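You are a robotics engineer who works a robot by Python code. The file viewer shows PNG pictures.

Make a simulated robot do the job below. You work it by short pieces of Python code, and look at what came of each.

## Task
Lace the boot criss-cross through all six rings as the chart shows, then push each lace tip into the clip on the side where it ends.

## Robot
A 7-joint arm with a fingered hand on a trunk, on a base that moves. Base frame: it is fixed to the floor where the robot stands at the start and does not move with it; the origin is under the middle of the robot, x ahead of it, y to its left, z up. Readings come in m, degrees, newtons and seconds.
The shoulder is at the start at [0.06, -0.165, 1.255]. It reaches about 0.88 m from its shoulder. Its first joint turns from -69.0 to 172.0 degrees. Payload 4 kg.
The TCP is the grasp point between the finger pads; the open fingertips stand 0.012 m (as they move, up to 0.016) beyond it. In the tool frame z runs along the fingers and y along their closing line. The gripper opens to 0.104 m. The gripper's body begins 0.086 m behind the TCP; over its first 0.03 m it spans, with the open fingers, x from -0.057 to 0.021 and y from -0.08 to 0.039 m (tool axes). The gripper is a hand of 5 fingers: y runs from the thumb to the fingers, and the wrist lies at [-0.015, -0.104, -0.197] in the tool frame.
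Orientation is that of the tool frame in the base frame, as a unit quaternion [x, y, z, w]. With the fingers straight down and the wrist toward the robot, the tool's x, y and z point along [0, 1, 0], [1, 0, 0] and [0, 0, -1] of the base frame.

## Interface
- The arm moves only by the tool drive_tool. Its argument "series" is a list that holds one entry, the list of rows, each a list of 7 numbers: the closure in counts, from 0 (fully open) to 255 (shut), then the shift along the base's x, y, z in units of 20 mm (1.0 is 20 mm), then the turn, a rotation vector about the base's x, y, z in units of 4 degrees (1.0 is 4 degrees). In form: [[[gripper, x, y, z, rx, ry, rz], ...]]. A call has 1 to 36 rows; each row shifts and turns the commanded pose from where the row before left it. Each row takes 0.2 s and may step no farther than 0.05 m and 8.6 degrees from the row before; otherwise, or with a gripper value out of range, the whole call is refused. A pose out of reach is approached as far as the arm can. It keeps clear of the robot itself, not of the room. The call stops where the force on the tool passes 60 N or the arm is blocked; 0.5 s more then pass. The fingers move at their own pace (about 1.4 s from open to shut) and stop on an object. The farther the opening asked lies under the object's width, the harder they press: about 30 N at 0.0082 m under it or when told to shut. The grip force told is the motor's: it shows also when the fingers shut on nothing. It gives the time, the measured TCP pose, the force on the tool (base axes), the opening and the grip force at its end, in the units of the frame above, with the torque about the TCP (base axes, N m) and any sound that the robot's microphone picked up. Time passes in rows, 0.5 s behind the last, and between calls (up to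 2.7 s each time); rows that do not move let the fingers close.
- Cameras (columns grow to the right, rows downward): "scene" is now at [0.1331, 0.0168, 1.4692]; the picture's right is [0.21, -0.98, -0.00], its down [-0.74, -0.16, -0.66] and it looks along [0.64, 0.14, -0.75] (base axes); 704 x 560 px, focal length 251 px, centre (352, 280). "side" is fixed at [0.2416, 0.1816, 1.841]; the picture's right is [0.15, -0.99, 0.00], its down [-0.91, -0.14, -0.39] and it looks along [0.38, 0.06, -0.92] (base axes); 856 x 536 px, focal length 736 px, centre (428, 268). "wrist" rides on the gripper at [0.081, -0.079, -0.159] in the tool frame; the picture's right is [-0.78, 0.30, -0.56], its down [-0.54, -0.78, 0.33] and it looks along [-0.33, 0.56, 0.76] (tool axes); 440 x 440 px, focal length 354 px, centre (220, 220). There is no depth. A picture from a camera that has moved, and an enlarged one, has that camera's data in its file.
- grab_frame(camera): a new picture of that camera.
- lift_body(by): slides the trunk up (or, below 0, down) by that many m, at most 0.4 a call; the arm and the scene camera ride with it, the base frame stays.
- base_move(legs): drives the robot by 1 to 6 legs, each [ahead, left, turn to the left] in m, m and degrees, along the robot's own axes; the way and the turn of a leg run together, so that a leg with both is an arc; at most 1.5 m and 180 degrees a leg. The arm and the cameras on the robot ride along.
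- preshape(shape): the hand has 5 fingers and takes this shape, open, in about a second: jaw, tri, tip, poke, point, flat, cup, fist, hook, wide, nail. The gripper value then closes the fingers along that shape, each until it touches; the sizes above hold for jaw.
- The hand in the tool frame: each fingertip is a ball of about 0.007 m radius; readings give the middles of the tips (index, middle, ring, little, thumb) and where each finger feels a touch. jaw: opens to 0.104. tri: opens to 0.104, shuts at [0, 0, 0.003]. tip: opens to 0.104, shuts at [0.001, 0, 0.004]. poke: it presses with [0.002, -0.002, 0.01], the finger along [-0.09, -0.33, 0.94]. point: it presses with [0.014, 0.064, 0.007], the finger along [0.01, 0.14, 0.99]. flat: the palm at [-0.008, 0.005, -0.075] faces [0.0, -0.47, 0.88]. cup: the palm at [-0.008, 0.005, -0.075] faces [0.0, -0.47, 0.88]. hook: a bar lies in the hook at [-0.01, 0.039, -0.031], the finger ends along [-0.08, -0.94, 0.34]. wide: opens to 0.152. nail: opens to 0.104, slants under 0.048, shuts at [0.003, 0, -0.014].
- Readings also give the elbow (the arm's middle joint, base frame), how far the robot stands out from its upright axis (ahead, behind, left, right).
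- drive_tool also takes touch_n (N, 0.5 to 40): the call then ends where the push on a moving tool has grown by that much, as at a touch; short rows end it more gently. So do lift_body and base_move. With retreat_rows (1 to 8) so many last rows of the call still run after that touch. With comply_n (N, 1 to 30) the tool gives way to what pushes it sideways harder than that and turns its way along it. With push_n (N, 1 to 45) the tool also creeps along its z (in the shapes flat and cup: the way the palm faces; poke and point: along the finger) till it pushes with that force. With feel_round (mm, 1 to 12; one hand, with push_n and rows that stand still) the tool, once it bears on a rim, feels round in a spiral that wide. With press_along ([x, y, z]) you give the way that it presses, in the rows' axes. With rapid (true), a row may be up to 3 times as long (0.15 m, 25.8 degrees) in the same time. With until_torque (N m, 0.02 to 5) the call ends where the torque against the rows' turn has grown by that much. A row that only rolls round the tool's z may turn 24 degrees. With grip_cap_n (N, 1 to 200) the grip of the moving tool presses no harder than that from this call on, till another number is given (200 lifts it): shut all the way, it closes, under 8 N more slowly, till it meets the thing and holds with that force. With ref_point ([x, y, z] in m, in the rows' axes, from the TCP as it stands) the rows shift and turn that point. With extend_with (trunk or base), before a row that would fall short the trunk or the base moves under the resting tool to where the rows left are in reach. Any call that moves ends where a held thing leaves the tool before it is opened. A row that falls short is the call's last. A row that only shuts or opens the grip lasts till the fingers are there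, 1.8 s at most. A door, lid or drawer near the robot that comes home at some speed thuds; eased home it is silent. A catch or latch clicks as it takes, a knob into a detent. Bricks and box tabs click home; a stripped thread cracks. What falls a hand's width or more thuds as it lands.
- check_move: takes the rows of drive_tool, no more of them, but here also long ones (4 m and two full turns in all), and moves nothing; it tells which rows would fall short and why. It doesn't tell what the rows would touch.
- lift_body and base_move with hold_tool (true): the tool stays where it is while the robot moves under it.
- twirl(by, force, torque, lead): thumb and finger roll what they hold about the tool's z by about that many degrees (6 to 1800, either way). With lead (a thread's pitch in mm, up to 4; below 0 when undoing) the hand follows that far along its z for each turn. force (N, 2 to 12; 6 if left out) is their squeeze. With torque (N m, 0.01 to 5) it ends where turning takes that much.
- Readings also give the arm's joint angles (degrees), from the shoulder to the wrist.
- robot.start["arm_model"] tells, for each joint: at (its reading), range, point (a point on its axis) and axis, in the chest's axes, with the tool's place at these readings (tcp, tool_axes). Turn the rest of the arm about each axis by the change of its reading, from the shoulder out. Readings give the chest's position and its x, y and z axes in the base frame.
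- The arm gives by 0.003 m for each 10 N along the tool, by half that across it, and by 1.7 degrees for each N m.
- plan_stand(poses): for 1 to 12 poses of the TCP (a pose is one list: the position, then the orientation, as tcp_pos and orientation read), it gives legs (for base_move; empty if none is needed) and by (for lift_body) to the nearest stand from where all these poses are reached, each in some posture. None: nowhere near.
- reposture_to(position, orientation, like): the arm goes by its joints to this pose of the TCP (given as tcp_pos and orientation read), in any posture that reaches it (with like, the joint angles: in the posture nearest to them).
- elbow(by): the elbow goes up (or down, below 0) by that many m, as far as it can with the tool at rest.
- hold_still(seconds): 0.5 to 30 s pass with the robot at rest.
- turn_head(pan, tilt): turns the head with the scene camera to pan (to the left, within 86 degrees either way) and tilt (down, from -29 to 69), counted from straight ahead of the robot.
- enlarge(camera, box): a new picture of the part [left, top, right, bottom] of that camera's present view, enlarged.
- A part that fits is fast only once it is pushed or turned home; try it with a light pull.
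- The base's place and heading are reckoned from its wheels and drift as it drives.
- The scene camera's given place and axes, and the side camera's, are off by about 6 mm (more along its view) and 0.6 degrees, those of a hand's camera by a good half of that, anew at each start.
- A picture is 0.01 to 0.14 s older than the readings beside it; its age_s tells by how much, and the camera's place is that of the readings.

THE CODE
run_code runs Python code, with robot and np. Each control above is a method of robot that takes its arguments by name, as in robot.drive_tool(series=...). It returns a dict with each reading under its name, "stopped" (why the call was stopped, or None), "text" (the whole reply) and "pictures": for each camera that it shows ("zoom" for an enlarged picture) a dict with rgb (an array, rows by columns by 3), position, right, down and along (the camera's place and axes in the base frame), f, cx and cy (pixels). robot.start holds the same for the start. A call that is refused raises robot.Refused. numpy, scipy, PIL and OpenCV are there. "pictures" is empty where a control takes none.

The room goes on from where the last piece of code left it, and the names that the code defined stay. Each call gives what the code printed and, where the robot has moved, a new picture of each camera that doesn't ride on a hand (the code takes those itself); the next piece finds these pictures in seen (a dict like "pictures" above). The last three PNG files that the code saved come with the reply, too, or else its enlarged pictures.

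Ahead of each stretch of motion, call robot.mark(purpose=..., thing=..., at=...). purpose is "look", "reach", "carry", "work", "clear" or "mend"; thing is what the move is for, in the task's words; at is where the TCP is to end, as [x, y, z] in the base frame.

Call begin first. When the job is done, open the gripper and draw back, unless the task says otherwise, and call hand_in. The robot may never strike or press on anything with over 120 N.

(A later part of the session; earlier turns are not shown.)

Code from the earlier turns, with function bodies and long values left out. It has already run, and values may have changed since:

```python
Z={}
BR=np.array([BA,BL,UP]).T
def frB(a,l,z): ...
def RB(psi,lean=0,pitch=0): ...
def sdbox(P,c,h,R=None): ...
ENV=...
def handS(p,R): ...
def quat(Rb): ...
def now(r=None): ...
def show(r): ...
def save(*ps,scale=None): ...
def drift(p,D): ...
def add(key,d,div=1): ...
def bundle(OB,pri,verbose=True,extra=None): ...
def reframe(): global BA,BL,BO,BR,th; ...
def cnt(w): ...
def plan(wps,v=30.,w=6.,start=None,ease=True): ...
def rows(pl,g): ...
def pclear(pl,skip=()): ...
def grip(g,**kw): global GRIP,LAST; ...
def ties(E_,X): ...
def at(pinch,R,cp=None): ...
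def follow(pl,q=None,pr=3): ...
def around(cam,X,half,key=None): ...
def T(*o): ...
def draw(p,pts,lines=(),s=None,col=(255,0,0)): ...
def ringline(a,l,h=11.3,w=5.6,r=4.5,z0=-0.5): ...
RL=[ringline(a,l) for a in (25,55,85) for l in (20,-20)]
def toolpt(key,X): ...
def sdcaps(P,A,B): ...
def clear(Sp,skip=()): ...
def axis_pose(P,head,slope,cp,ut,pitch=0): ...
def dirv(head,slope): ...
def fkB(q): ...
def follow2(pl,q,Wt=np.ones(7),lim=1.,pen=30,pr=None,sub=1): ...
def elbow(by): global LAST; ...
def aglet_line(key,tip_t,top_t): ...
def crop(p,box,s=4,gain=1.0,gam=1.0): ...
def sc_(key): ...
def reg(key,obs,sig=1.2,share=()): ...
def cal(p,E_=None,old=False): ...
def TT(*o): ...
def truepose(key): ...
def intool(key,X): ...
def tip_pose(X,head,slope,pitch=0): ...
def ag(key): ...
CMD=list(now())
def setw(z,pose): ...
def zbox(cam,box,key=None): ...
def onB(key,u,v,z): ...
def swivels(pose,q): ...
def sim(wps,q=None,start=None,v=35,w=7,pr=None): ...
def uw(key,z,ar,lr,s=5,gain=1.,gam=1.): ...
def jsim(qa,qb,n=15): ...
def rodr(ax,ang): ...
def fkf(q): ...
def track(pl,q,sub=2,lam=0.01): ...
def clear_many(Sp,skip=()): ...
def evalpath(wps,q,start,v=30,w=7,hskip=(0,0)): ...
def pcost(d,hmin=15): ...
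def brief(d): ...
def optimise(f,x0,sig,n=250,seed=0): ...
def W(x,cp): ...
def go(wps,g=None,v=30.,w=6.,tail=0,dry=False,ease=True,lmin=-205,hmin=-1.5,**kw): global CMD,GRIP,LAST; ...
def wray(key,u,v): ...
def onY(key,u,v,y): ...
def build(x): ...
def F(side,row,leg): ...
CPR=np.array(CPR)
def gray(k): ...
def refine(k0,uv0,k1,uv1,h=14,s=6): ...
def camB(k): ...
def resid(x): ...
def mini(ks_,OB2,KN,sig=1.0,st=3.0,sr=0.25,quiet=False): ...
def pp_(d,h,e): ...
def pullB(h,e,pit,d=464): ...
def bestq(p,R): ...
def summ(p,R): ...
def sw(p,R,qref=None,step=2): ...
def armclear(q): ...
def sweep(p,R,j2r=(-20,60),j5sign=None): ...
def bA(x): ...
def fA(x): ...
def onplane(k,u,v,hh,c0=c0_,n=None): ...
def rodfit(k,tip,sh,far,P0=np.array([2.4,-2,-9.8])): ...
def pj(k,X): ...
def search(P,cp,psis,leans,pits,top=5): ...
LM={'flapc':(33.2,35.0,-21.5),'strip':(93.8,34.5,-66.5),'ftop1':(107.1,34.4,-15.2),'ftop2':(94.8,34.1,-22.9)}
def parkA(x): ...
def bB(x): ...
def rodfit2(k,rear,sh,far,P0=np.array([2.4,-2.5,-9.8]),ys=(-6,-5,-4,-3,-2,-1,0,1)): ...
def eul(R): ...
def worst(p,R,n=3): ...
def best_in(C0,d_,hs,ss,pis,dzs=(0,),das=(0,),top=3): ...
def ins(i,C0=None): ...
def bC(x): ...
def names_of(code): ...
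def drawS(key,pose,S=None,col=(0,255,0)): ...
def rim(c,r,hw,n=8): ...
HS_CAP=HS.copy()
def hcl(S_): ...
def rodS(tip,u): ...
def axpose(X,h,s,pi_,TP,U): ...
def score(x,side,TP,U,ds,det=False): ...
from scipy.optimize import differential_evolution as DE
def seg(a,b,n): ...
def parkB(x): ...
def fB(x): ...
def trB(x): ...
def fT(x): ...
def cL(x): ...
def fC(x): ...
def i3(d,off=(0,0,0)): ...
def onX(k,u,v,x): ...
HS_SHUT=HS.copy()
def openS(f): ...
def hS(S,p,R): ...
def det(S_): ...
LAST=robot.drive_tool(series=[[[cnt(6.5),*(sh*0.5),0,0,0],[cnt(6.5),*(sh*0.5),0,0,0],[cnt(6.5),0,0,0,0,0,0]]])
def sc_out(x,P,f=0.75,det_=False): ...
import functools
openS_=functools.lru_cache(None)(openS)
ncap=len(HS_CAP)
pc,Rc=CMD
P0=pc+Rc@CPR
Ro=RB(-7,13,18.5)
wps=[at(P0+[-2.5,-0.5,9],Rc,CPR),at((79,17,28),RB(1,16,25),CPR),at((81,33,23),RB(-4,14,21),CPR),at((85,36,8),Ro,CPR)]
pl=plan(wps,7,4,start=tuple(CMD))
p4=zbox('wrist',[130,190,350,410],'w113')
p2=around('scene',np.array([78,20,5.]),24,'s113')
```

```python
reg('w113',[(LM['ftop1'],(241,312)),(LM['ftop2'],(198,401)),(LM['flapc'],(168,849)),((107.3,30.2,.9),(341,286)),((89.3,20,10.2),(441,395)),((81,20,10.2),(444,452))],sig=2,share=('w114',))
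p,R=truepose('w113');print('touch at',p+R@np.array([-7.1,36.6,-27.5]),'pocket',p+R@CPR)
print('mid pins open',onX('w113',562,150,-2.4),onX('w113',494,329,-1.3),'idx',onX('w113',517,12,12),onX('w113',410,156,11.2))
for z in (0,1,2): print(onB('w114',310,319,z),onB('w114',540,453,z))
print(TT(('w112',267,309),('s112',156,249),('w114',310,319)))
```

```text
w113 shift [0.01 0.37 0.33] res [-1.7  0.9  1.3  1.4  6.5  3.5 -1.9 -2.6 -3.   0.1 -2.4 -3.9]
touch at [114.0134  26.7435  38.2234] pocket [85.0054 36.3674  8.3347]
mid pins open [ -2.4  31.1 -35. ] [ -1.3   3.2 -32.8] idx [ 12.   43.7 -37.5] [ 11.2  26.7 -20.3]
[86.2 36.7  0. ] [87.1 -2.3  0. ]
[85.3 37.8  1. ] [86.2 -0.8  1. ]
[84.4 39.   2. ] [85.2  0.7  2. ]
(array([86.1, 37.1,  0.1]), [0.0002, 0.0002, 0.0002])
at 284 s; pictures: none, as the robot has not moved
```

```python
def openS(f):
    S=HS_SHUT.copy();P=S[:,:3].copy();g=min(1,f/0.6)
    K=np.array([[3.7,6,-13.7],[3.5,20.4,-18.6],[4,37.6,-37.2],[7,29,-78]]);D=np.array([[0,8.5,-1],[0,7.2,-3.0],[0,6,-1.2],[0,0,0]])*(0.35*g+0.65*f)
    K2=np.array([[2.6,-9.4,-14.3],[0.6,-32,-24.1],[-1,-44,-53]]);D2=np.array([[0,-4,0],[0,-3.6,1.2],[0,-1,0]])*f
    for i in range(len(S)):
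        if P[i,1]>3 and P[i,0]>-1.5 and P[i,2]>-79 and not (P[i,1]<8 and P[i,2]<-28) and not(abs(P[i,0]+3.7)<.2):
            w=1/(np.linalg.norm(K-P[i],axis=1)+.5)**3;S[i,:3]+=(w@D)/w.sum()
        elif P[i,1]<-8 and P[i,2]>-56:
            w=1/(np.linalg.norm(K2-P[i],axis=1)+.5)**3;S[i,:3]+=(w@D2)/w.sum()
        elif P[i,2]>-70 and P[i,1]>-8:
            t=np.clip((P[i,2]+75)/40,0,1);S[i,1]+=5*g*t
            if P[i,1]<12:S[i,2]+=4*g
            if S[i,3]>5:S[i,3]+=0.8*g
    return S
openS_=functools.lru_cache(None)(openS)
p,R=truepose('w113');print(det(hS(openS_(0.75),p,R)))
for l_ in (32,33):
  for lm in (12,18):
    P=np.array([86,l_,0.6]);so=DE(sc_out,[(-25,10),(0,lm),(10,36),(-0.01,0.01)],args=(P,),seed=1,popsize=6,maxiter=25,tol=0.02,polish=False)
    print(l_,np.round(so.x,1),round(so.fun,2),sc_out(so.x,P,det_=True))
```

```text
{'clip': 0.2, 'shaft': 0.9}
32 [-25.   11.7  34.3  -0. ] -1.31 ({'clip': 1.4, 'rampL': 3.7, 'flapL': 4.7, 'boot': 2.4, 'sideL': 1.3, 'rsideL': 1.7, 'rings': 3.4}, {'rampL': 3.7, 'flapL': 3.2, 'boot': 4.0, 'sideL': 1.5, 'rsideL': 3.0, 'rings': 3.1})
32 [-24.9  18.   34.3  -0. ] -1.44 ({'clip': 1.6, 'rampL': 3.5, 'boot': 3.3, 'sideL': 1.6, 'rsideL': 1.6, 'rings': 3.8}, {'clip': 4.9, 'rampL': 3.7, 'flapL': 3.2, 'boot': 4.8, 'sideL': 1.7, 'rsideL': 2.9, 'rings': 3.6})
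33 [-24.9  11.9  34.5   0. ] -2.09 ({'clip': 2.1, 'rampL': 4.2, 'boot': 2.5, 'sideL': 2.1, 'rsideL': 2.4, 'rings': 4.3}, {'rampL': 4.4, 'flapL': 3.9, 'boot': 4.4, 'sideL': 2.3, 'rsideL': 3.5, 'rings': 4.1})
33 [-25.   16.8  34.7   0. ] -2.19 ({'clip': 2.5, 'rampL': 4.1, 'boot': 3.3, 'sideL': 2.3, 'rsideL': 2.4, 'rings': 4.6}, {'rampL': 4.4, 'flapL': 3.9, 'sideL': 2.5, 'rsideL': 3.5, 'rings': 4.4})
at 284 s; pictures: none, as the robot has not moved
```

```python
UN=np.array([0.98,-0.02,0.2]);UN/=np.linalg.norm(UN)
def sc2(x,P,ur,mis,det_=False):
    R=RB(*x[:3]);p,R=at(P,R,CPR+np.array([0,x[3],0]));a=hS(openS_(0.75),p,R);b=hS(HS_SHUT,p,R)
    ut=R.T@ur;yaw=np.degrees(np.arcsin(ut[1]));tilt=np.degrees(np.arctan2(ut[2],ut[0]))-11.5
    if det_: return det(a),det(b),round(yaw),round(tilt)
    return -min(hcl(a),hcl(b))+0.3*max(0,abs(yaw)-mis)+0.3*max(0,abs(tilt)-25)
for yo in (1.5,3.5):
  for mis in (8,15):
    P=np.array([86,32.6,0.6]);so=DE(sc2,[(-25,15),(-8,18),(10,36),(yo,yo+.01)],args=(P,dirv(90,2),mis),seed=1,popsize=6,maxiter=25,tol=0.02,polish=False)
    print(np.round(so.x,1),round(so.fun,2),sc2(so.x,P,dirv(90,2),mis,True))
```

```text
[-7.8 12.6 19.1  1.5] -0.93 ({'clip': 1.0, 'shaft': 1.6, 'rampL': 2.8, 'flapL': 2.4, 'sideL': 0.9, 'rsideL': 1.4}, {'clip': 2.3, 'rampL': 3.1, 'flapL': 2.1, 'sideL': 1.2, 'rsideL': 2.0}, -8, -25)
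[-8.6 12.5 19.1  1.5] -1.09 ({'clip': 1.1, 'shaft': 1.5, 'rampL': 2.6, 'flapL': 2.6, 'sideL': 1.1, 'rsideL': 1.3}, {'clip': 1.8, 'rampL': 3.0, 'flapL': 2.3, 'sideL': 1.3, 'rsideL': 1.9}, -9, -25)
[-7.7 13.1 17.1  3.5] -1.09 ({'clip': 1.6, 'shaft': 2.1, 'rampL': 2.4, 'flapL': 2.7, 'sideL': 1.1, 'rsideL': 1.5}, {'clip': 2.6, 'rampL': 3.1, 'flapL': 2.4, 'sideL': 1.3, 'rsideL': 1.1}, -8, -25)
[-8.7 12.7 17.7  3.5] -1.19 ({'clip': 1.2, 'shaft': 2.4, 'rampL': 2.6, 'flapL': 2.9, 'sideL': 1.2, 'rsideL': 1.4}, {'clip': 1.9, 'rampL': 3.1, 'flapL': 2.6, 'sideL': 1.4, 'rsideL': 1.2}, -9, -25)
at 284 s; pictures: none, as the robot has not moved
```

```python
S7=openS_(0.75)
def near(S_,k,n=4):
    d=sdbox(S_[:,:3],*ENV[k])-S_[:,3];i=np.argsort(d)[:n];return [(int(j),np.round(S7[j],1).tolist(),np.round(S_[j,:3],1).tolist(),round(float(d[j]),1)) for j in i]
p,R=truepose('w113')
for t in near(hS(S7,p,R),'clip',6): print(t)
print()
p,R=at((86,32.6,.6),RB(-8,12.6,19),CPR+[0,2.5,0])
for t in near(hS(S7,p,R),'clip',6): print(t)
print(p+R@np.array([-7.1,36.6,-27.5]))
```

```text
(34, [-10.4, 31.6, -34.0, 9.1], [106.9, 25.9, 43.3], 0.2)
(117, [-17.1, 37.1, -34.0, 1.5], [110.8, 18.8, 46.5], 3.7)
(118, [-17.1, 35.5, -30.1, 1.5], [110.3, 18.0, 42.4], 4.2)
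(69, [-3.0, 30.4, -18.6, 1.5], [111.4, 29.1, 27.2], 5.1)
(43, [-27.0, 29.8, -37.0, 9.8], [101.1, 10.9, 49.1], 5.1)
(70, [-3.0, 28.9, -15.1, 1.5], [111.1, 28.3, 23.4], 5.3)

(86, [-2.4, 46.5, -33.3, 1.5], [120.8, 27.4, 37.5], 1.6)
(87, [-2.4, 42.6, -31.7, 1.5], [117.6, 27.5, 34.8], 1.7)
(34, [-10.4, 31.6, -34.0, 9.1], [105.0, 21.9, 34.9], 1.9)
(12, [2.5, 42.6, -38.2, 7.6], [116.8, 33.9, 39.8], 2.0)
(85, [-2.4, 47.8, -37.2, 1.5], [121.0, 28.2, 41.5], 2.4)
(8, [3.8, 36.0, -31.1, 7.8], [112.9, 34.1, 30.8], 2.6)
[112.2308  22.7048  29.895 ]
at 284 s; pictures: none, as the robot has not moved
```

```python
CMD[0]=CMD[0]+Z['w113']['dl']
HS=S7;CPo=CPR+np.array([0,2.8,0]);Ro=RB(-8,12.6,19)
wps=[at((85.7,35.5,6),Ro,CPo),at((85.8,34.2,2),Ro,CPo),at((85.9,32.7,0.4),Ro,CPo)]
r=go(wps,v=2.2,w=2,touch_n=2.5,hmin=-0.5,tail=1)
zbox('wrist',[150,230,310,390],'w115');zbox('wrist',[130,190,350,410],'w116')
save(Z['w115'],draw(Z['w116'],[LM['ftop1'],LM['ftop2'],LM['flapc'],(86,37.2,.3)],RL))
```

```text
rows 8 hand ((0.9, 'clip'), 0, 7) elbow l min -73 joint margin 24 err 0.0 arm (67.5, 'toe') end [  15.   38.  -17.  120.    2.  -78.   34. -322.  -73.   14.]
t 285.3 stop None tcpB [ 85.3  28.6 -11.3] F [-0.3, 0.2, 1.3] w 0.0084 gf 0.0 q [15.3, 37.9, -17.5, 120.0, 2.0, -78.6, 33.0] elbow [-322.  -72.   13.] tips [0.0036, 0.0121, -0.0143] [0.0032, -0.0127, -0.015] chestz 1.2526
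    joints allow a turn about the tool's z of: [160.0, -240.0]
read-cmd [-1.56  1.27 -2.19] [-0.33  0.29  0.45]
at 285 s; pictures: scene, side, v0.png, v1.png
```

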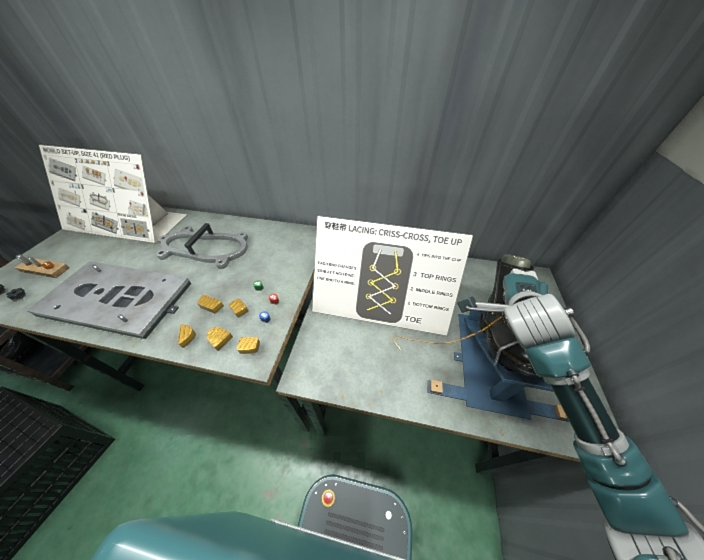

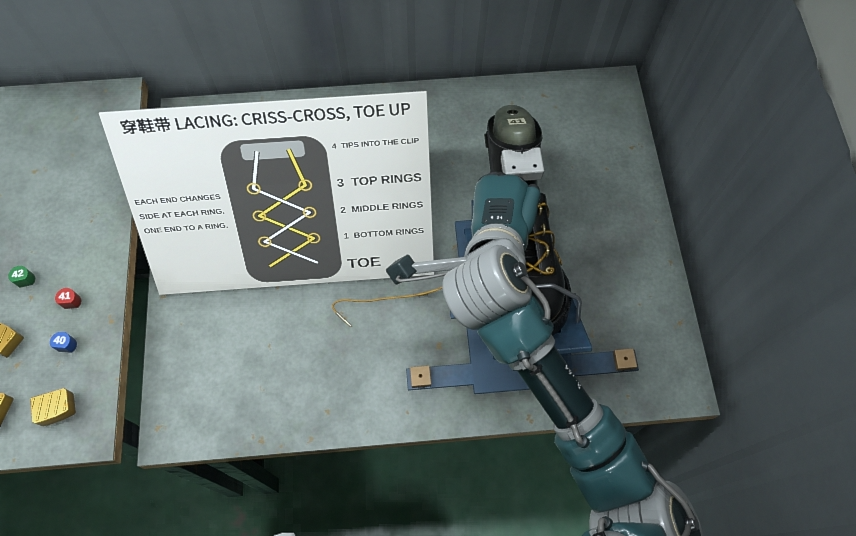

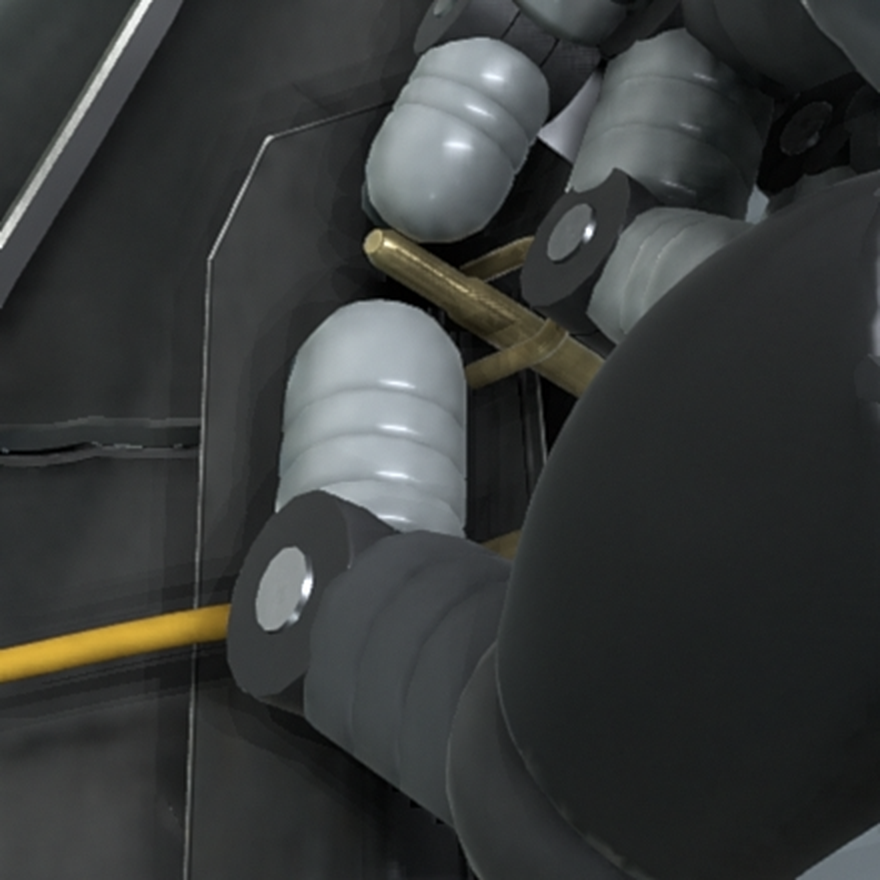

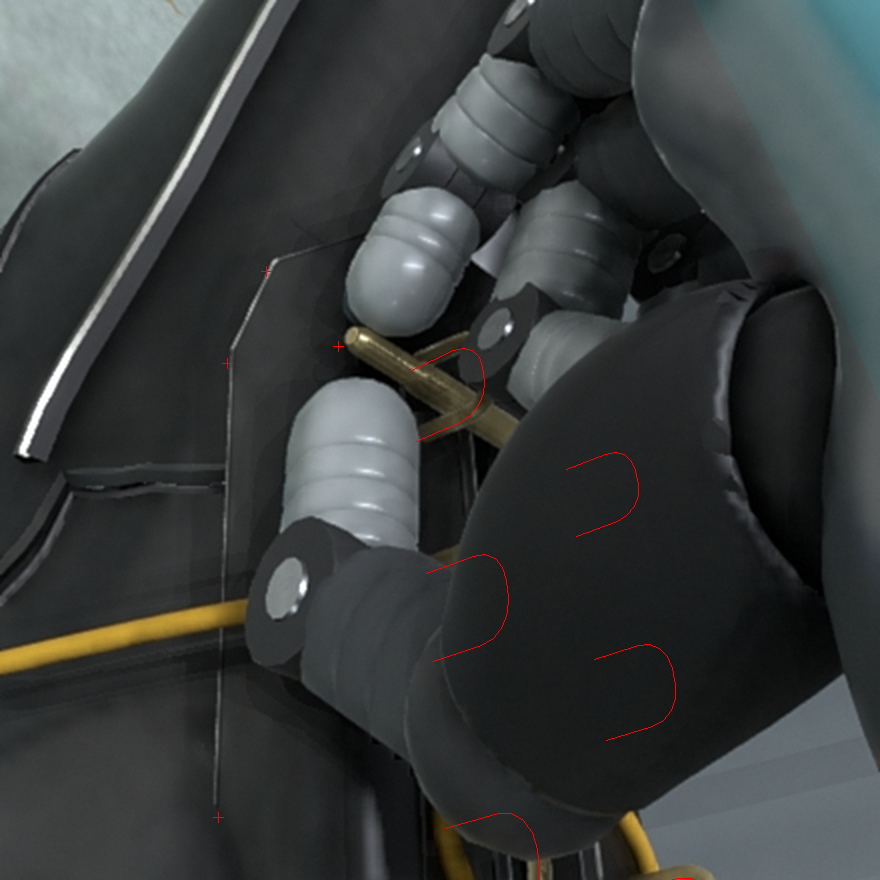

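```python
reg('w116',[(LM['ftop1'],(274,260)),(LM['ftop2'],(231,349)),(LM['flapc'],(216,803)),(LM['strip'],(30,458)),((80.3,20,9.5),(480,408))],sig=2,share=('w115',))
p,R=truepose('w116');print('pocket',p+R@CPR)
X,e=TT(('w112',267,309),('s112',156,249),('w114',310,319),('w115',372,243));print(X,e)
for X in ([86,37.2,.3],[85.3,37.8,1]):
    X=np.array(X);u=np.array([0,-1,0.02]);T_=intool('w116',X);ut=R.T@u;print(T_,'at x=2.6',T_+ut*(2.6-T_[0])/ut[0],(2.6-T_[0])/ut[0])
```

```text
w116 shift [-1.3  -0.09 -0.69] res [-4.6  2.5 -0.1  4.6  6.9  0.8 -3.1  2.3 -1.2 -9.3]
pocket [81.9762 32.9776 -1.2048]
[85.5 37.4  0.9] [0.0006, 0.0003, 0.0002, 0.0008]
[  7.558    2.4018 -11.8436] at x=2.6 [  2.6      3.1146 -10.5957] 5.1610738115110815
[  7.8433   1.8954 -12.8446] at x=2.6 [  2.6      2.6491 -11.525 ] 5.457989001969044
at 285 s; pictures: none, as the robot has not moved
```

```python
CMD[0]=CMD[0]+Z['w116']['dl']
pc,Rc=CMD;sh_=Rc[:,1]*1.5;sh=BR@sh_/20
LAST=robot.drive_tool(series=[[[255.,*(sh*0.5),0,0,0],[255.,*(sh*0.5),0,0,0],[255.,0,0,0,0,0,0],[255.,0,0,0,0,0,0]]],grip_cap_n=5);GRIP=255;show(LAST)
CMD[0]=pc+sh_;HS=HS_SHUT
save(zbox('wrist',[150,230,310,390],'w117'))
```

```text
t 286.8 stop None tcpB [86.7 27.1 -9.7] F [-0.4, 0.4, 0.3] w 0.0 gf 4.8 q [15.5, 38.0, -17.5, 119.8, 2.1, -78.5, 32.9] elbow [-324.  -71.   13.] tips [0.0033, 0.0058, -0.0131] [0.0033, -0.0077, -0.0145] chestz 1.2526
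    mean force: [0.64, 0.79, 0.14]
    touch: [[0.0013, 0.0003, -0.0093], -, -, -, [0.0034, -0.0023, -0.0092]]
    joints allow a turn about the tool's z of: [160.0, -240.0]
at 287 s; pictures: scene, side, v0.png
```

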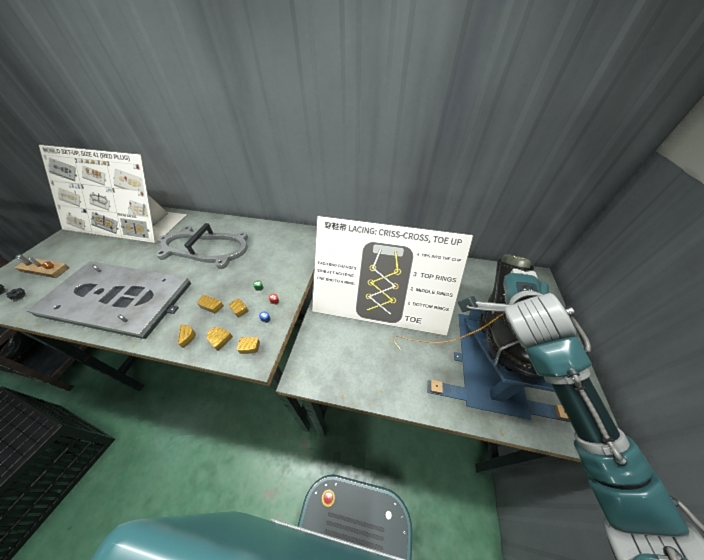

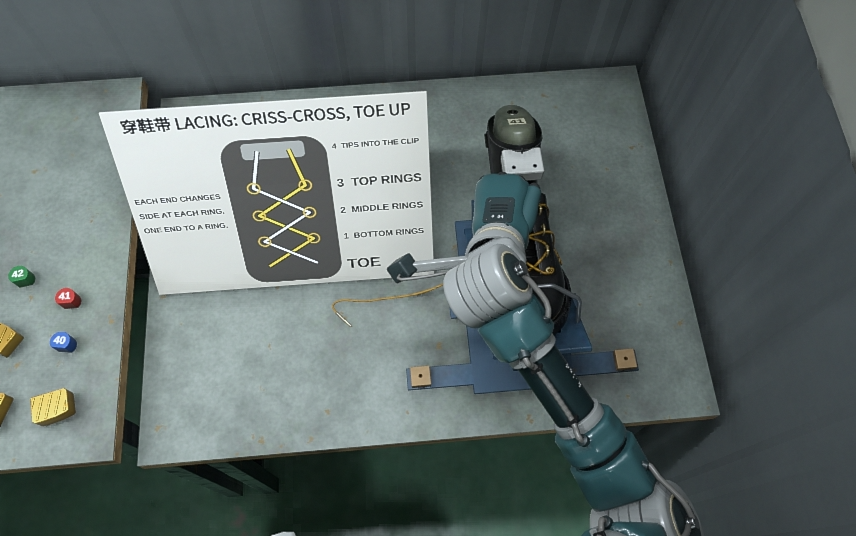

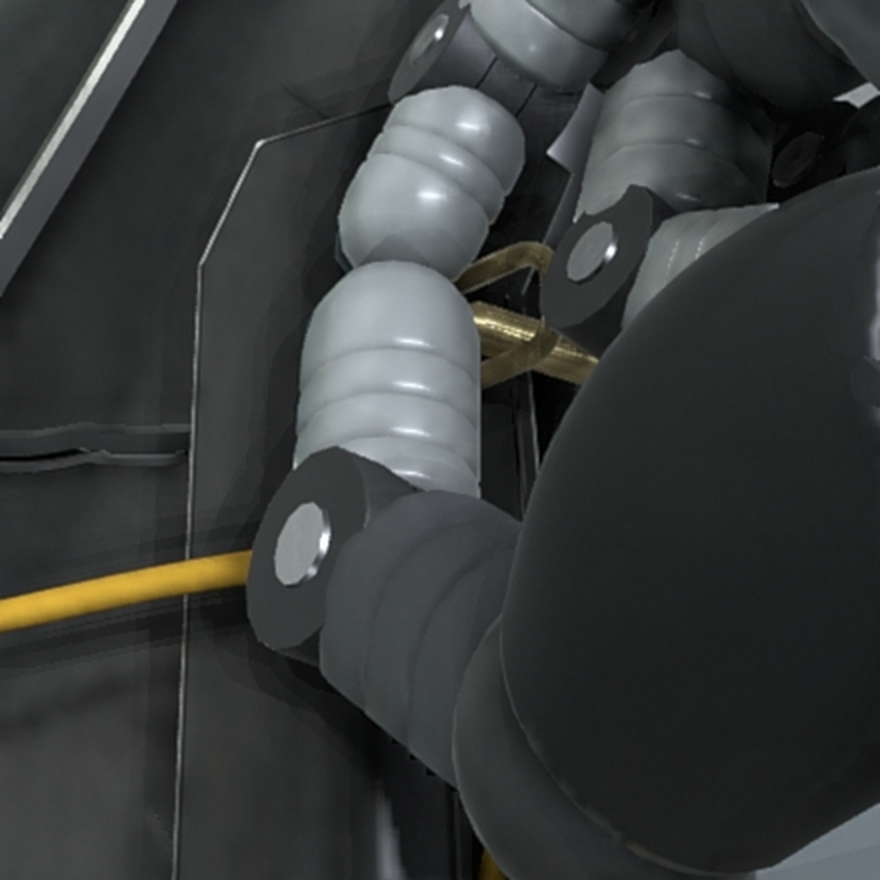

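```python
reg('w117',[(LM['ftop1'],(259,145)),(LM['ftop2'],(200,265))],sig=1.2)
pk=np.array([2.5,-1.2,-10.]);p,R=truepose('w117');u=R@UN;P0=p+R@pk
print(P0,'head',np.degrees(np.arctan2(u[1],u[0])),'slope',np.degrees(np.arcsin(-u[2])),P0+u*(20-P0[1])/u[1])
def outp(l_,h,s,pi_,a0=84.6,z0=4.8):
    u=dirv(h,s);P=np.array([a0,20,z0])+u*(l_-20)/u[1];return axis_pose(P,h,s,pk,UN,pi_)
spec=[(36,80,19,19,83.5),(41,85,13,18,84.3),(47,88,7,16,84.6),(54,90,2,14,84.8),(63,90,-2,12,85)]
for l_,h,s,pi_,a0 in spec:
    p,R=outp(l_,h,s,pi_,a0);print(l_,eul(R),np.round(p+R@pk,1),det(handS(p,R)),det(rodS(p+R@pk+5*dirv(h,s),dirv(h,s))))
```

```text
w117 shift [-1.1  -0.24 -0.25] res [-3.  -2.7  2.9  2.9]
[82.4133 31.92   -1.2966] head 74.86639452000085 slope 23.1436017835816 [79.1895 20.      3.9815]
36 [-7.3  7.7 18.5] [86.3 36.  -0.8] {'clip': 3.9, 'shaft': 4.6, 'rampL': 3.6, 'flapL': 4.4, 'sideL': 2.6, 'rsideL': 3.9} {'flapL': 1.1, 'sideL': 0.7, 'rings': 0.8}
41 [-2.5  1.7 17.8] [86.1 41.  -0.1] {'clip': 3.6, 'shaft': 4.9, 'sideL': 4.7} {'flapL': 1.7, 'sideL': 1.4, 'rings': 1.7}
47 [ 0.1 -4.4 16.1] [85.5 47.   1.5] {'clip': 3.6} {'flapL': 2.4, 'sideL': 2.0, 'rings': 1.9}
54 [ 1.7 -9.5 14.2] [84.8 54.   3.6] {'clip': 2.4} {'flapL': 3.0, 'sideL': 2.7}
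63 [  1.3 -13.5  12.3] [85.  63.   6.3] {'clip': 1.8} {}
at 287 s; pictures: none, as the robot has not moved
```

```python
CMD[0]=CMD[0]+Z['w117']['dl']*0.7
spec=[(36,80,19,19,83.0),(41,85,13,18,84.0),(47,88,8,17,84.5),(54,90,5,16,84.5),(66,91,0,15,84)]
wps=[outp(*s_) for s_ in spec]
robot.mark(purpose="work", thing="pull the lace through the left top ring", at=[float(x) for x in frB(60,260,270)])
r=go(wps,v=4,w=3,touch_n=3,hmin=0)
zbox('wrist',[130,190,350,410],'w118');around('side',np.array([75,-10,5.]),60,'d118');around('scene',np.array([75,-5,5.]),28,'s118')
save(Z['w118'],Z['d118'],Z['s118'])
```

```text
rows 14 hand ((1.1, 'sideL'), 0, 14) elbow l min -99 joint margin 24 err 0.1 arm (68.6, 'toe') end [  12.   43.   -8.  116.   38.  -63.   27. -339.  -97.   30.]
t 290.0 stop None tcpB [88.3 67.8 -3.4] F [-0.5, -0.4, -1.1] w 0.0 gf 5.0 q [12.9, 42.1, -7.9, 115.8, 37.3, -63.6, 26.9] elbow [-336.  -92.   30.] tips [0.0033, 0.0058, -0.0131] [0.0033, -0.0077, -0.0145] chestz 1.2526
    touch: [[0.0012, -0.0001, -0.0095], -, -, -, [0.003, -0.0026, -0.0089]]
    joints allow a turn about the tool's z of: [120.0, -200.0]
read-cmd [1.3  2.23 1.39] [-0.21 -0.14  0.29]
at 290 s; pictures: scene, side, v0.png, v1.png, v2.png
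```

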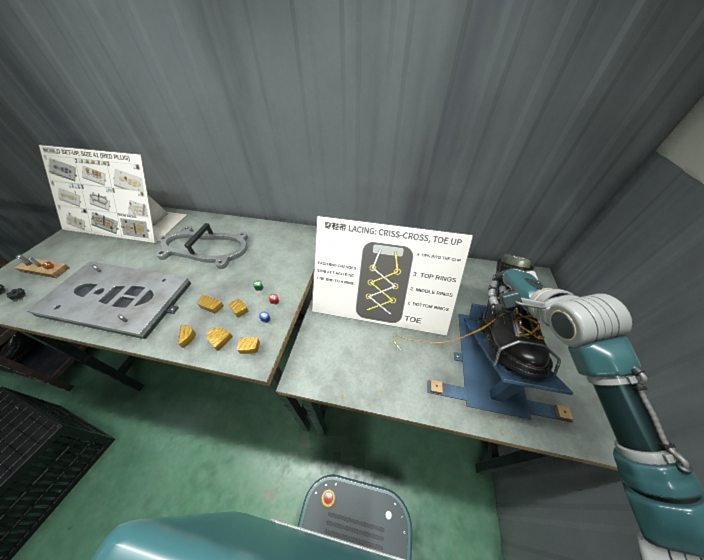

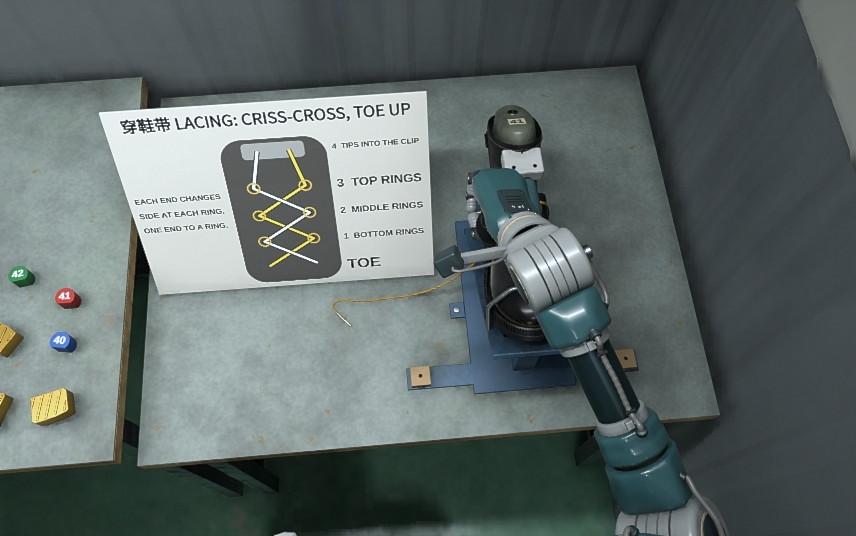

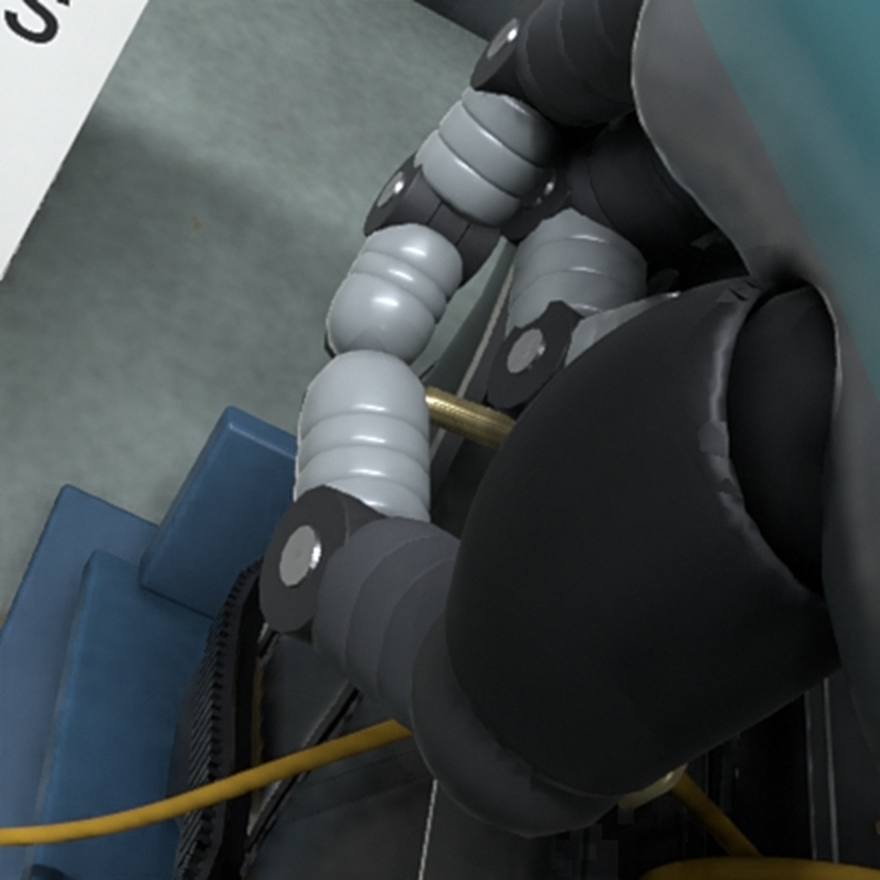

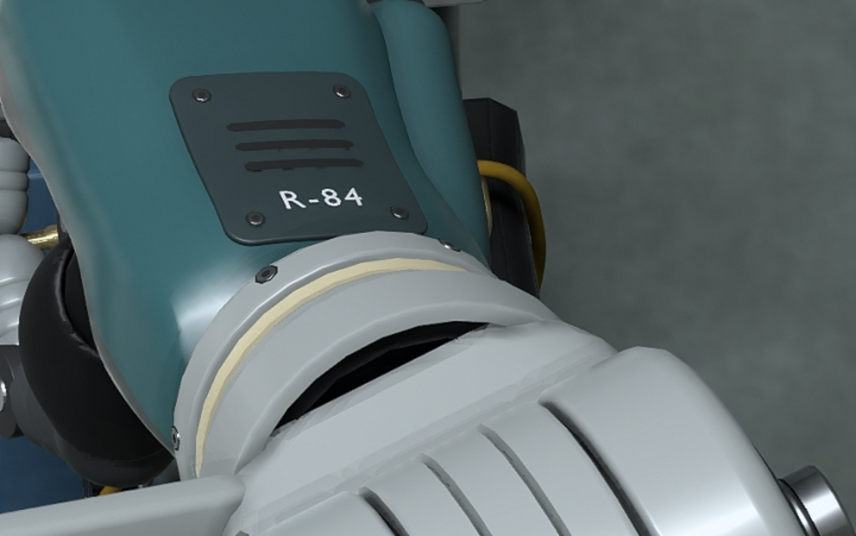

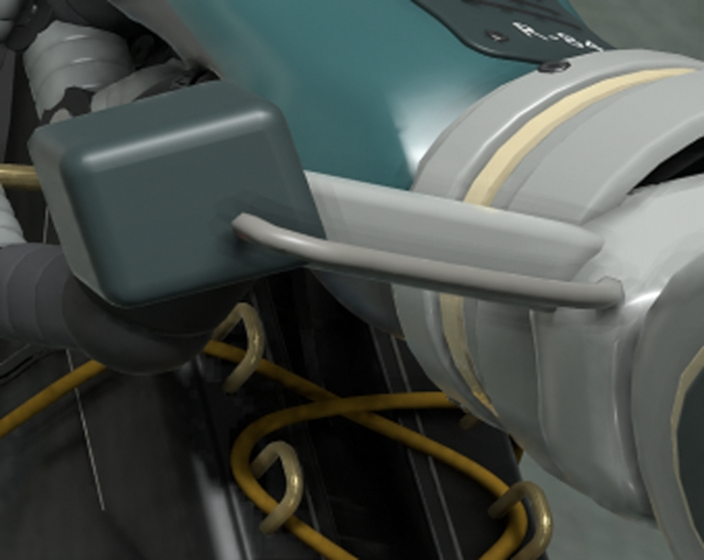

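```python
around('side',np.array([85,-25,5.]),25,'d119');zbox('wrist',[0,0,440,440],'w119');around('scene',np.array([70,-50,-60.]),45,'s119')
Z['d119']['dl']=Z['d109']['dl']
save(draw(Z['d119'],[(93.4,-20,1.6),(92,-20,11.5)],RL),Z['w119'],Z['s119'])
```

```text
at 290 s; pictures: v0.png, v1.png, v2.png
```

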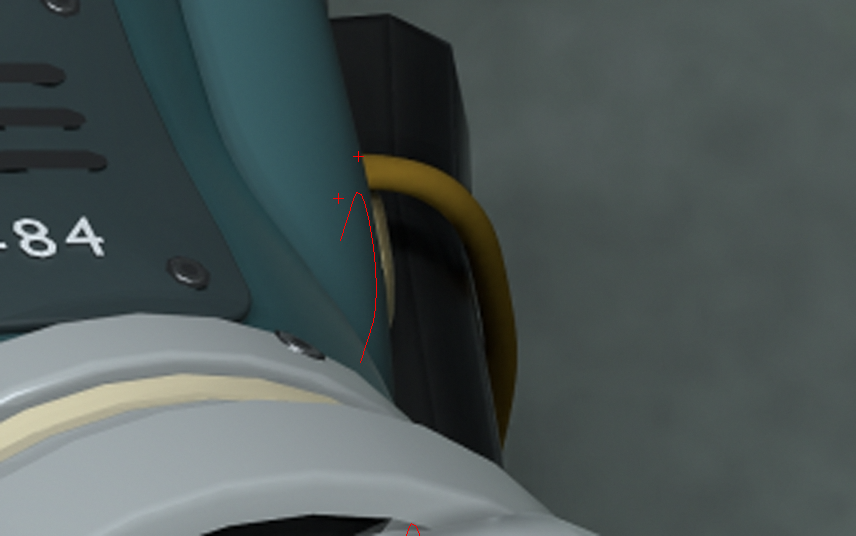

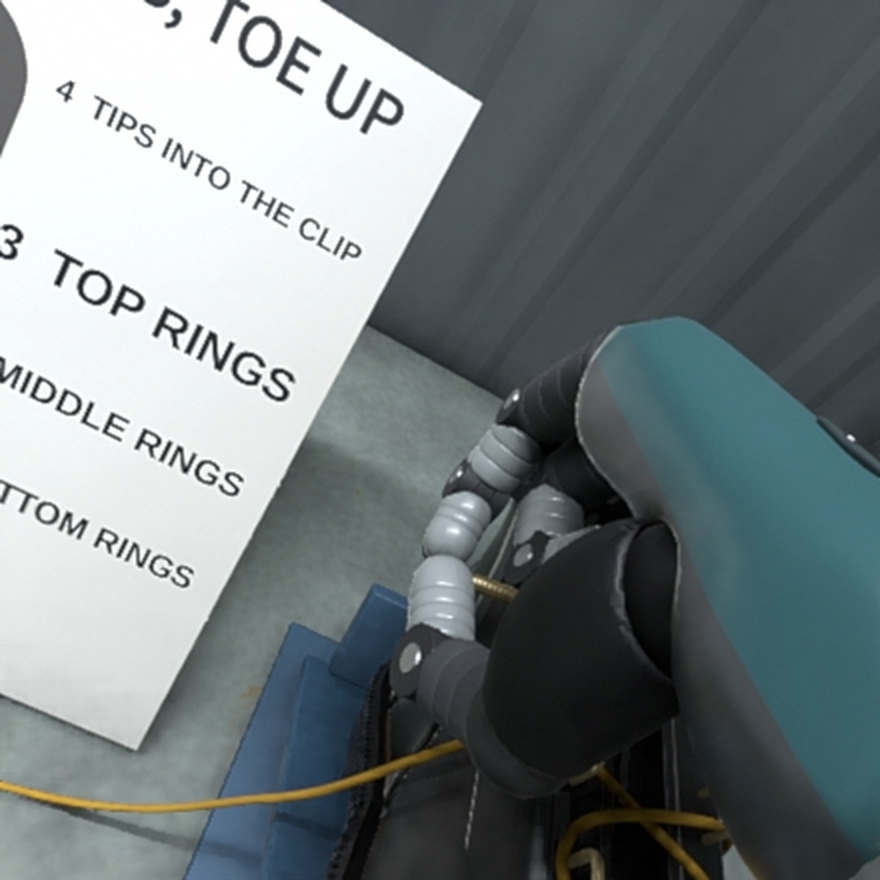

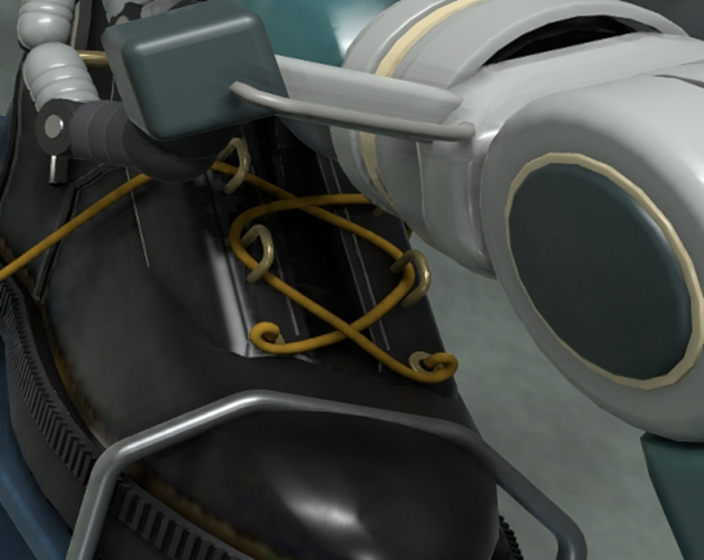

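```python
RING=np.array([85,20,8.]);h,e,pit=95,45,20
w=[at(pp_(80,h,12),RB(2,-18,15),pk),at(pp_(125,h,28),RB(2,-30,17),pk)]
r=go(w,v=10,w=4,hmin=1)
p1=around('side',np.array([70,-10,0.]),55,'d120')
p2=around('scene',np.array([70,-5,0.]),28,'s120')
save(p1,p2)
```

```text
rows 11 hand ((7.1, 'clip'), 0, 11) elbow l min -95 joint margin 26 err 0.0 arm (77.7, 'toe') end [  15.   39.   -4.  118.   54.  -62.   28. -323.  -82.   21.]
t 292.7 stop None tcpB [ 80.6 133.9  57.3] F [-0.3, -0.3, -0.3] w 0.0 gf 4.9 q [16.2, 39.1, -5.1, 118.3, 53.0, -62.9, 28.8] elbow [-321.  -77.   22.] tips [0.0033, 0.0058, -0.0131] [0.0033, -0.0077, -0.0145] chestz 1.2526
    touch: [[0.0022, -0.0002, -0.009], -, -, -, [0.0024, -0.0012, -0.009]]
    joints allow a turn about the tool's z of: [130.0, -200.0]
read-cmd [ 1.29  1.02 -0.31] [-0.23  0.39  0.15]
at 293 s; pictures: scene, side, v0.png, v1.png
```

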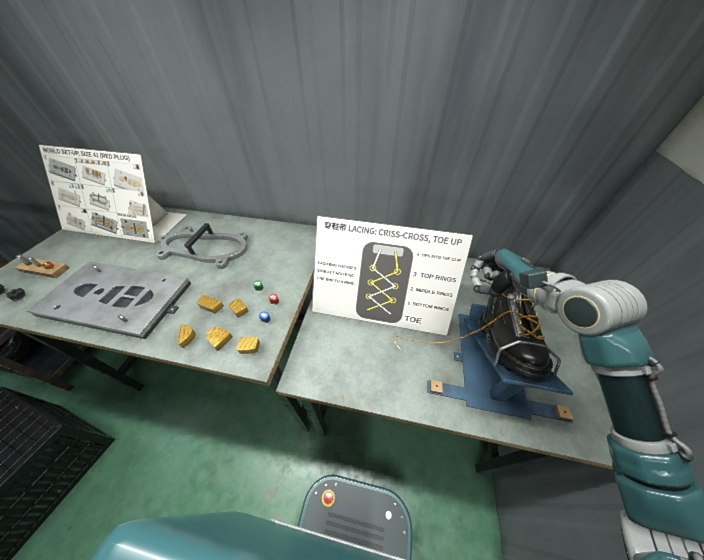

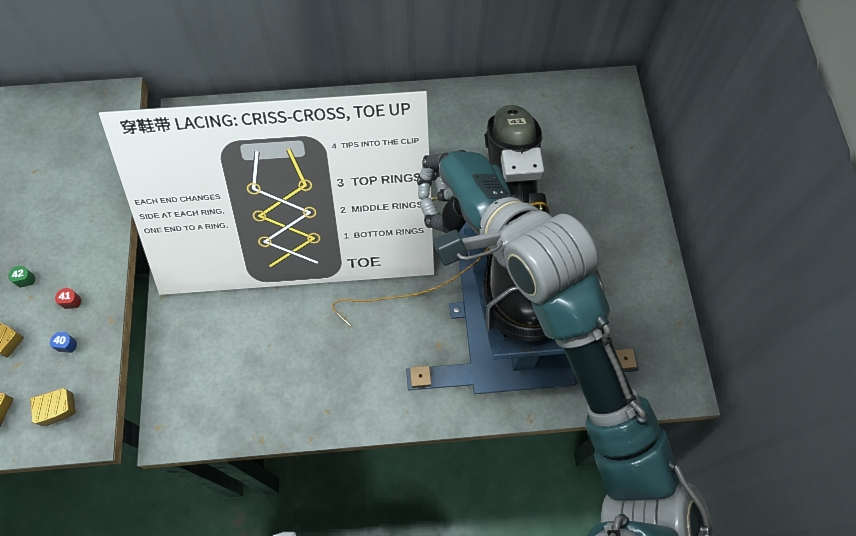

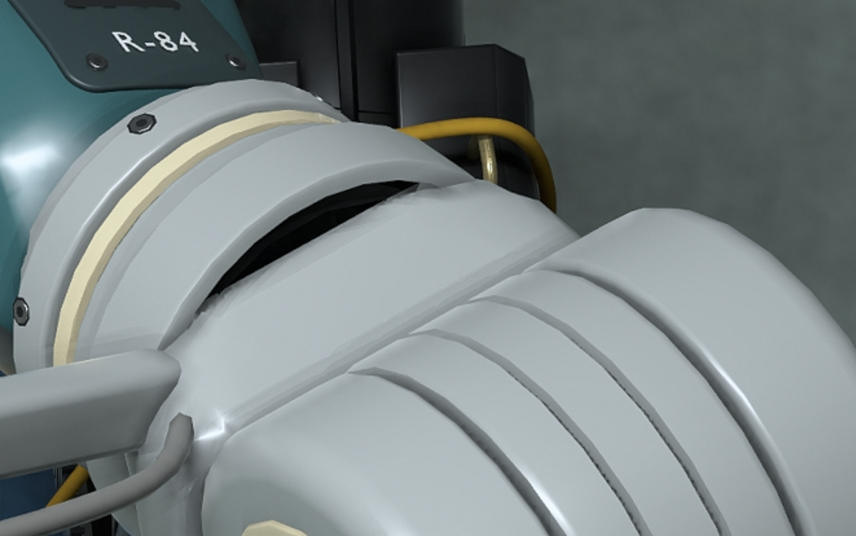

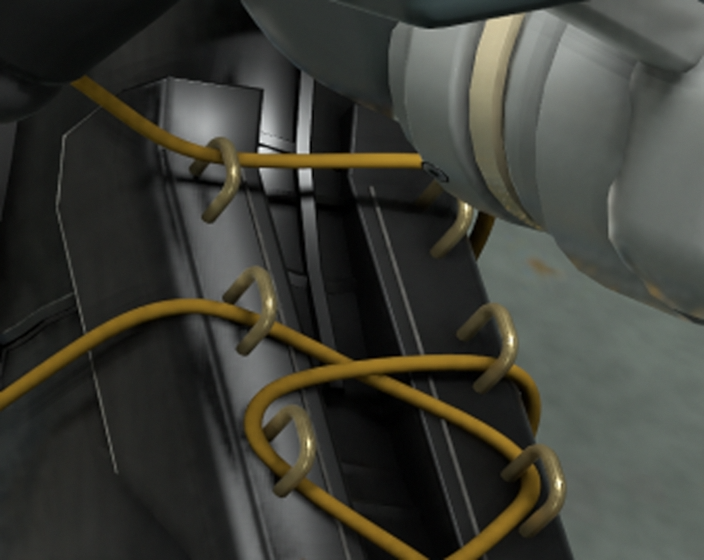

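```python
w=[at(pp_(175,h,38),RB(1,-41,19),pk),at(pp_(240,h,44),RB(0,-48,20),pk)]
r=go(w,v=15,w=5,hmin=1)
p1=around('side',np.array([70,-10,0.]),55,'d121')
p2=around('scene',np.array([70,-15,-10.]),32,'s121')
save(p1,p2)
```

```text
rows 10 hand ((45.8, 'shaft'), 0, 10) elbow l min -81 joint margin 22 err 0.1 arm (92.2, 'toe') end [  25.   33.   -4.  122.   60.  -65.   39. -274.  -54.   21.]
t 295.0 stop None tcpB [ 75.9 198.6 165.4] F [0.3, -0.7, 0.0] w 0.0 gf 5.2 q [25.4, 33.5, -4.4, 121.7, 60.0, -64.7, 39.6] elbow [-273.  -56.   24.] tips [0.0033, 0.0058, -0.0131] [0.0033, -0.0077, -0.0145] chestz 1.2526
    touch: [[0.0023, 0.0005, -0.0092], -, -, -, [0.0032, -0.0023, -0.0091]]
    joints allow a turn about the tool's z of: [130.0, -200.0]
read-cmd [ 1.92  0.82 -1.74] [-0.3  -0.    0.34]
at 295 s; pictures: scene, side, v0.png, v1.png
```

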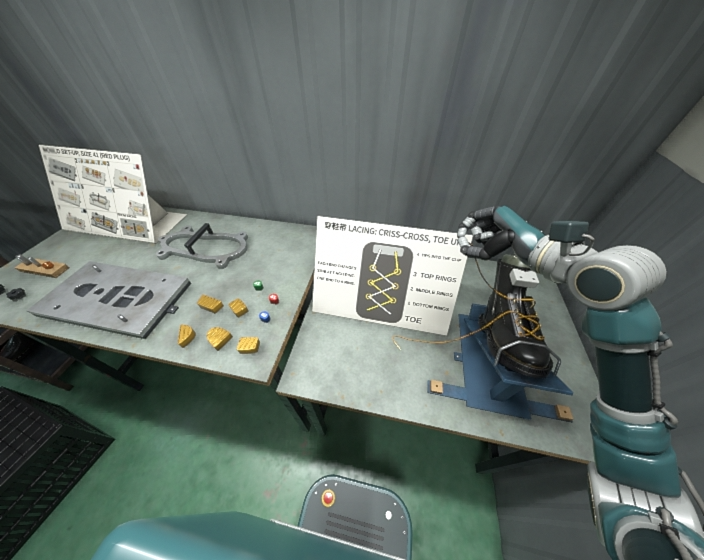

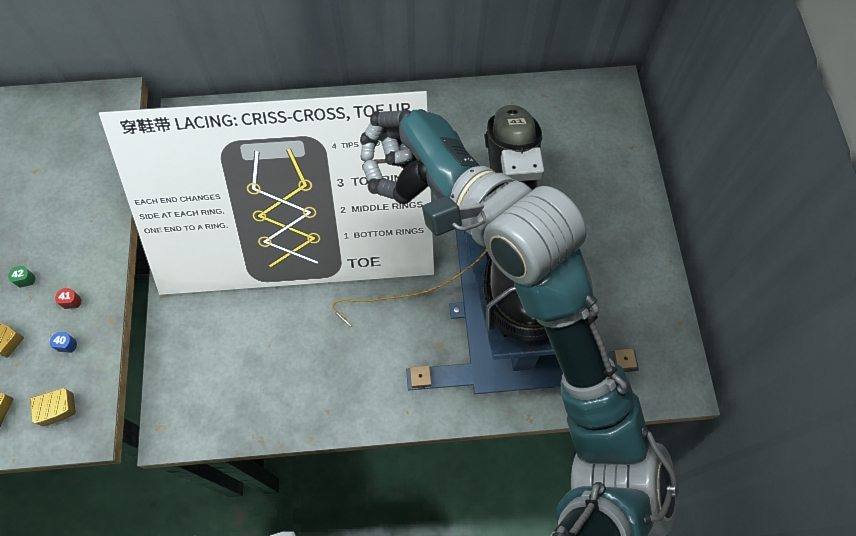

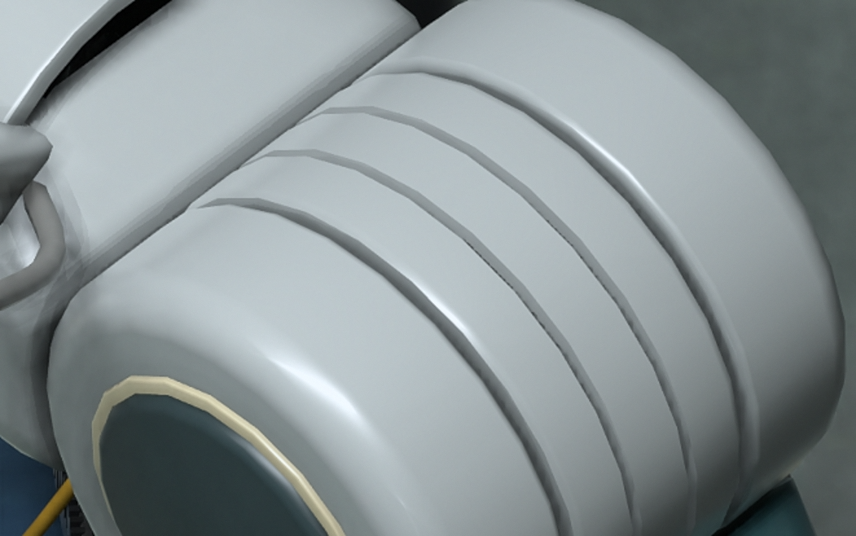

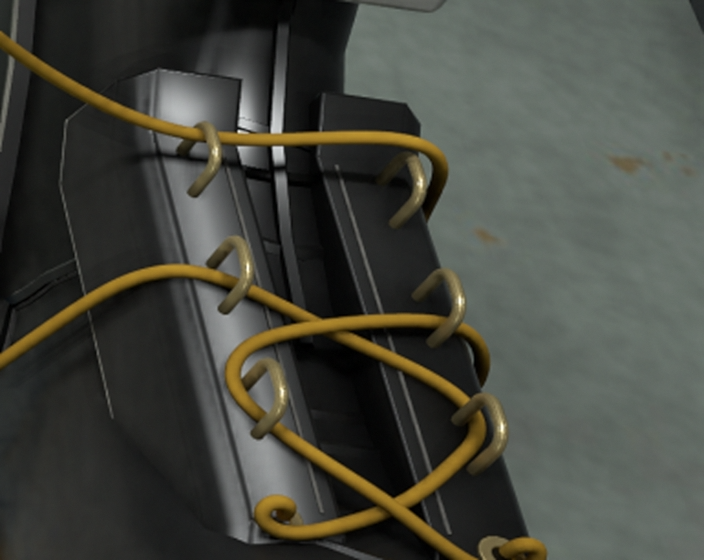

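```python
r=go([at(pp_(298,h,45),RB(0,-49,20),pk)],v=10,w=5,hmin=1)
p2=around('scene',np.array([70,-15,0.]),26,'s122')
zbox('wrist',[130,210,290,370],'w122')
save(p2,Z['w122'])
```

```text
rows 8 hand ((148.7, 'shaft'), 0, 8) elbow l min -55 joint margin 20 err 0.0 arm (82.1, 'plate') end [  33.   30.   -9.  124.   56.  -70.   48. -231.  -38.   36.]
t 297.4 stop None tcpB [ 72.3 237.  210.4] F [-0.2, -0.9, -1.0] w 0.0 gf 5.0 q [34.1, 30.2, -9.2, 123.9, 55.4, -70.1, 48.5] elbow [-232.  -34.   35.] tips [0.0033, 0.0058, -0.0131] [0.0033, -0.0077, -0.0145] chestz 1.2532
    touch: [[0.0027, -0.0006, -0.0091], -, -, -, [0.0026, -0.0025, -0.0093]]
    joints allow a turn about the tool's z of: [120.0, -210.0]
read-cmd [ 1.61  1.22 -0.84] [-0.02 -0.2   0.3 ]
at 298 s; pictures: scene, side, v0.png, v1.png
```

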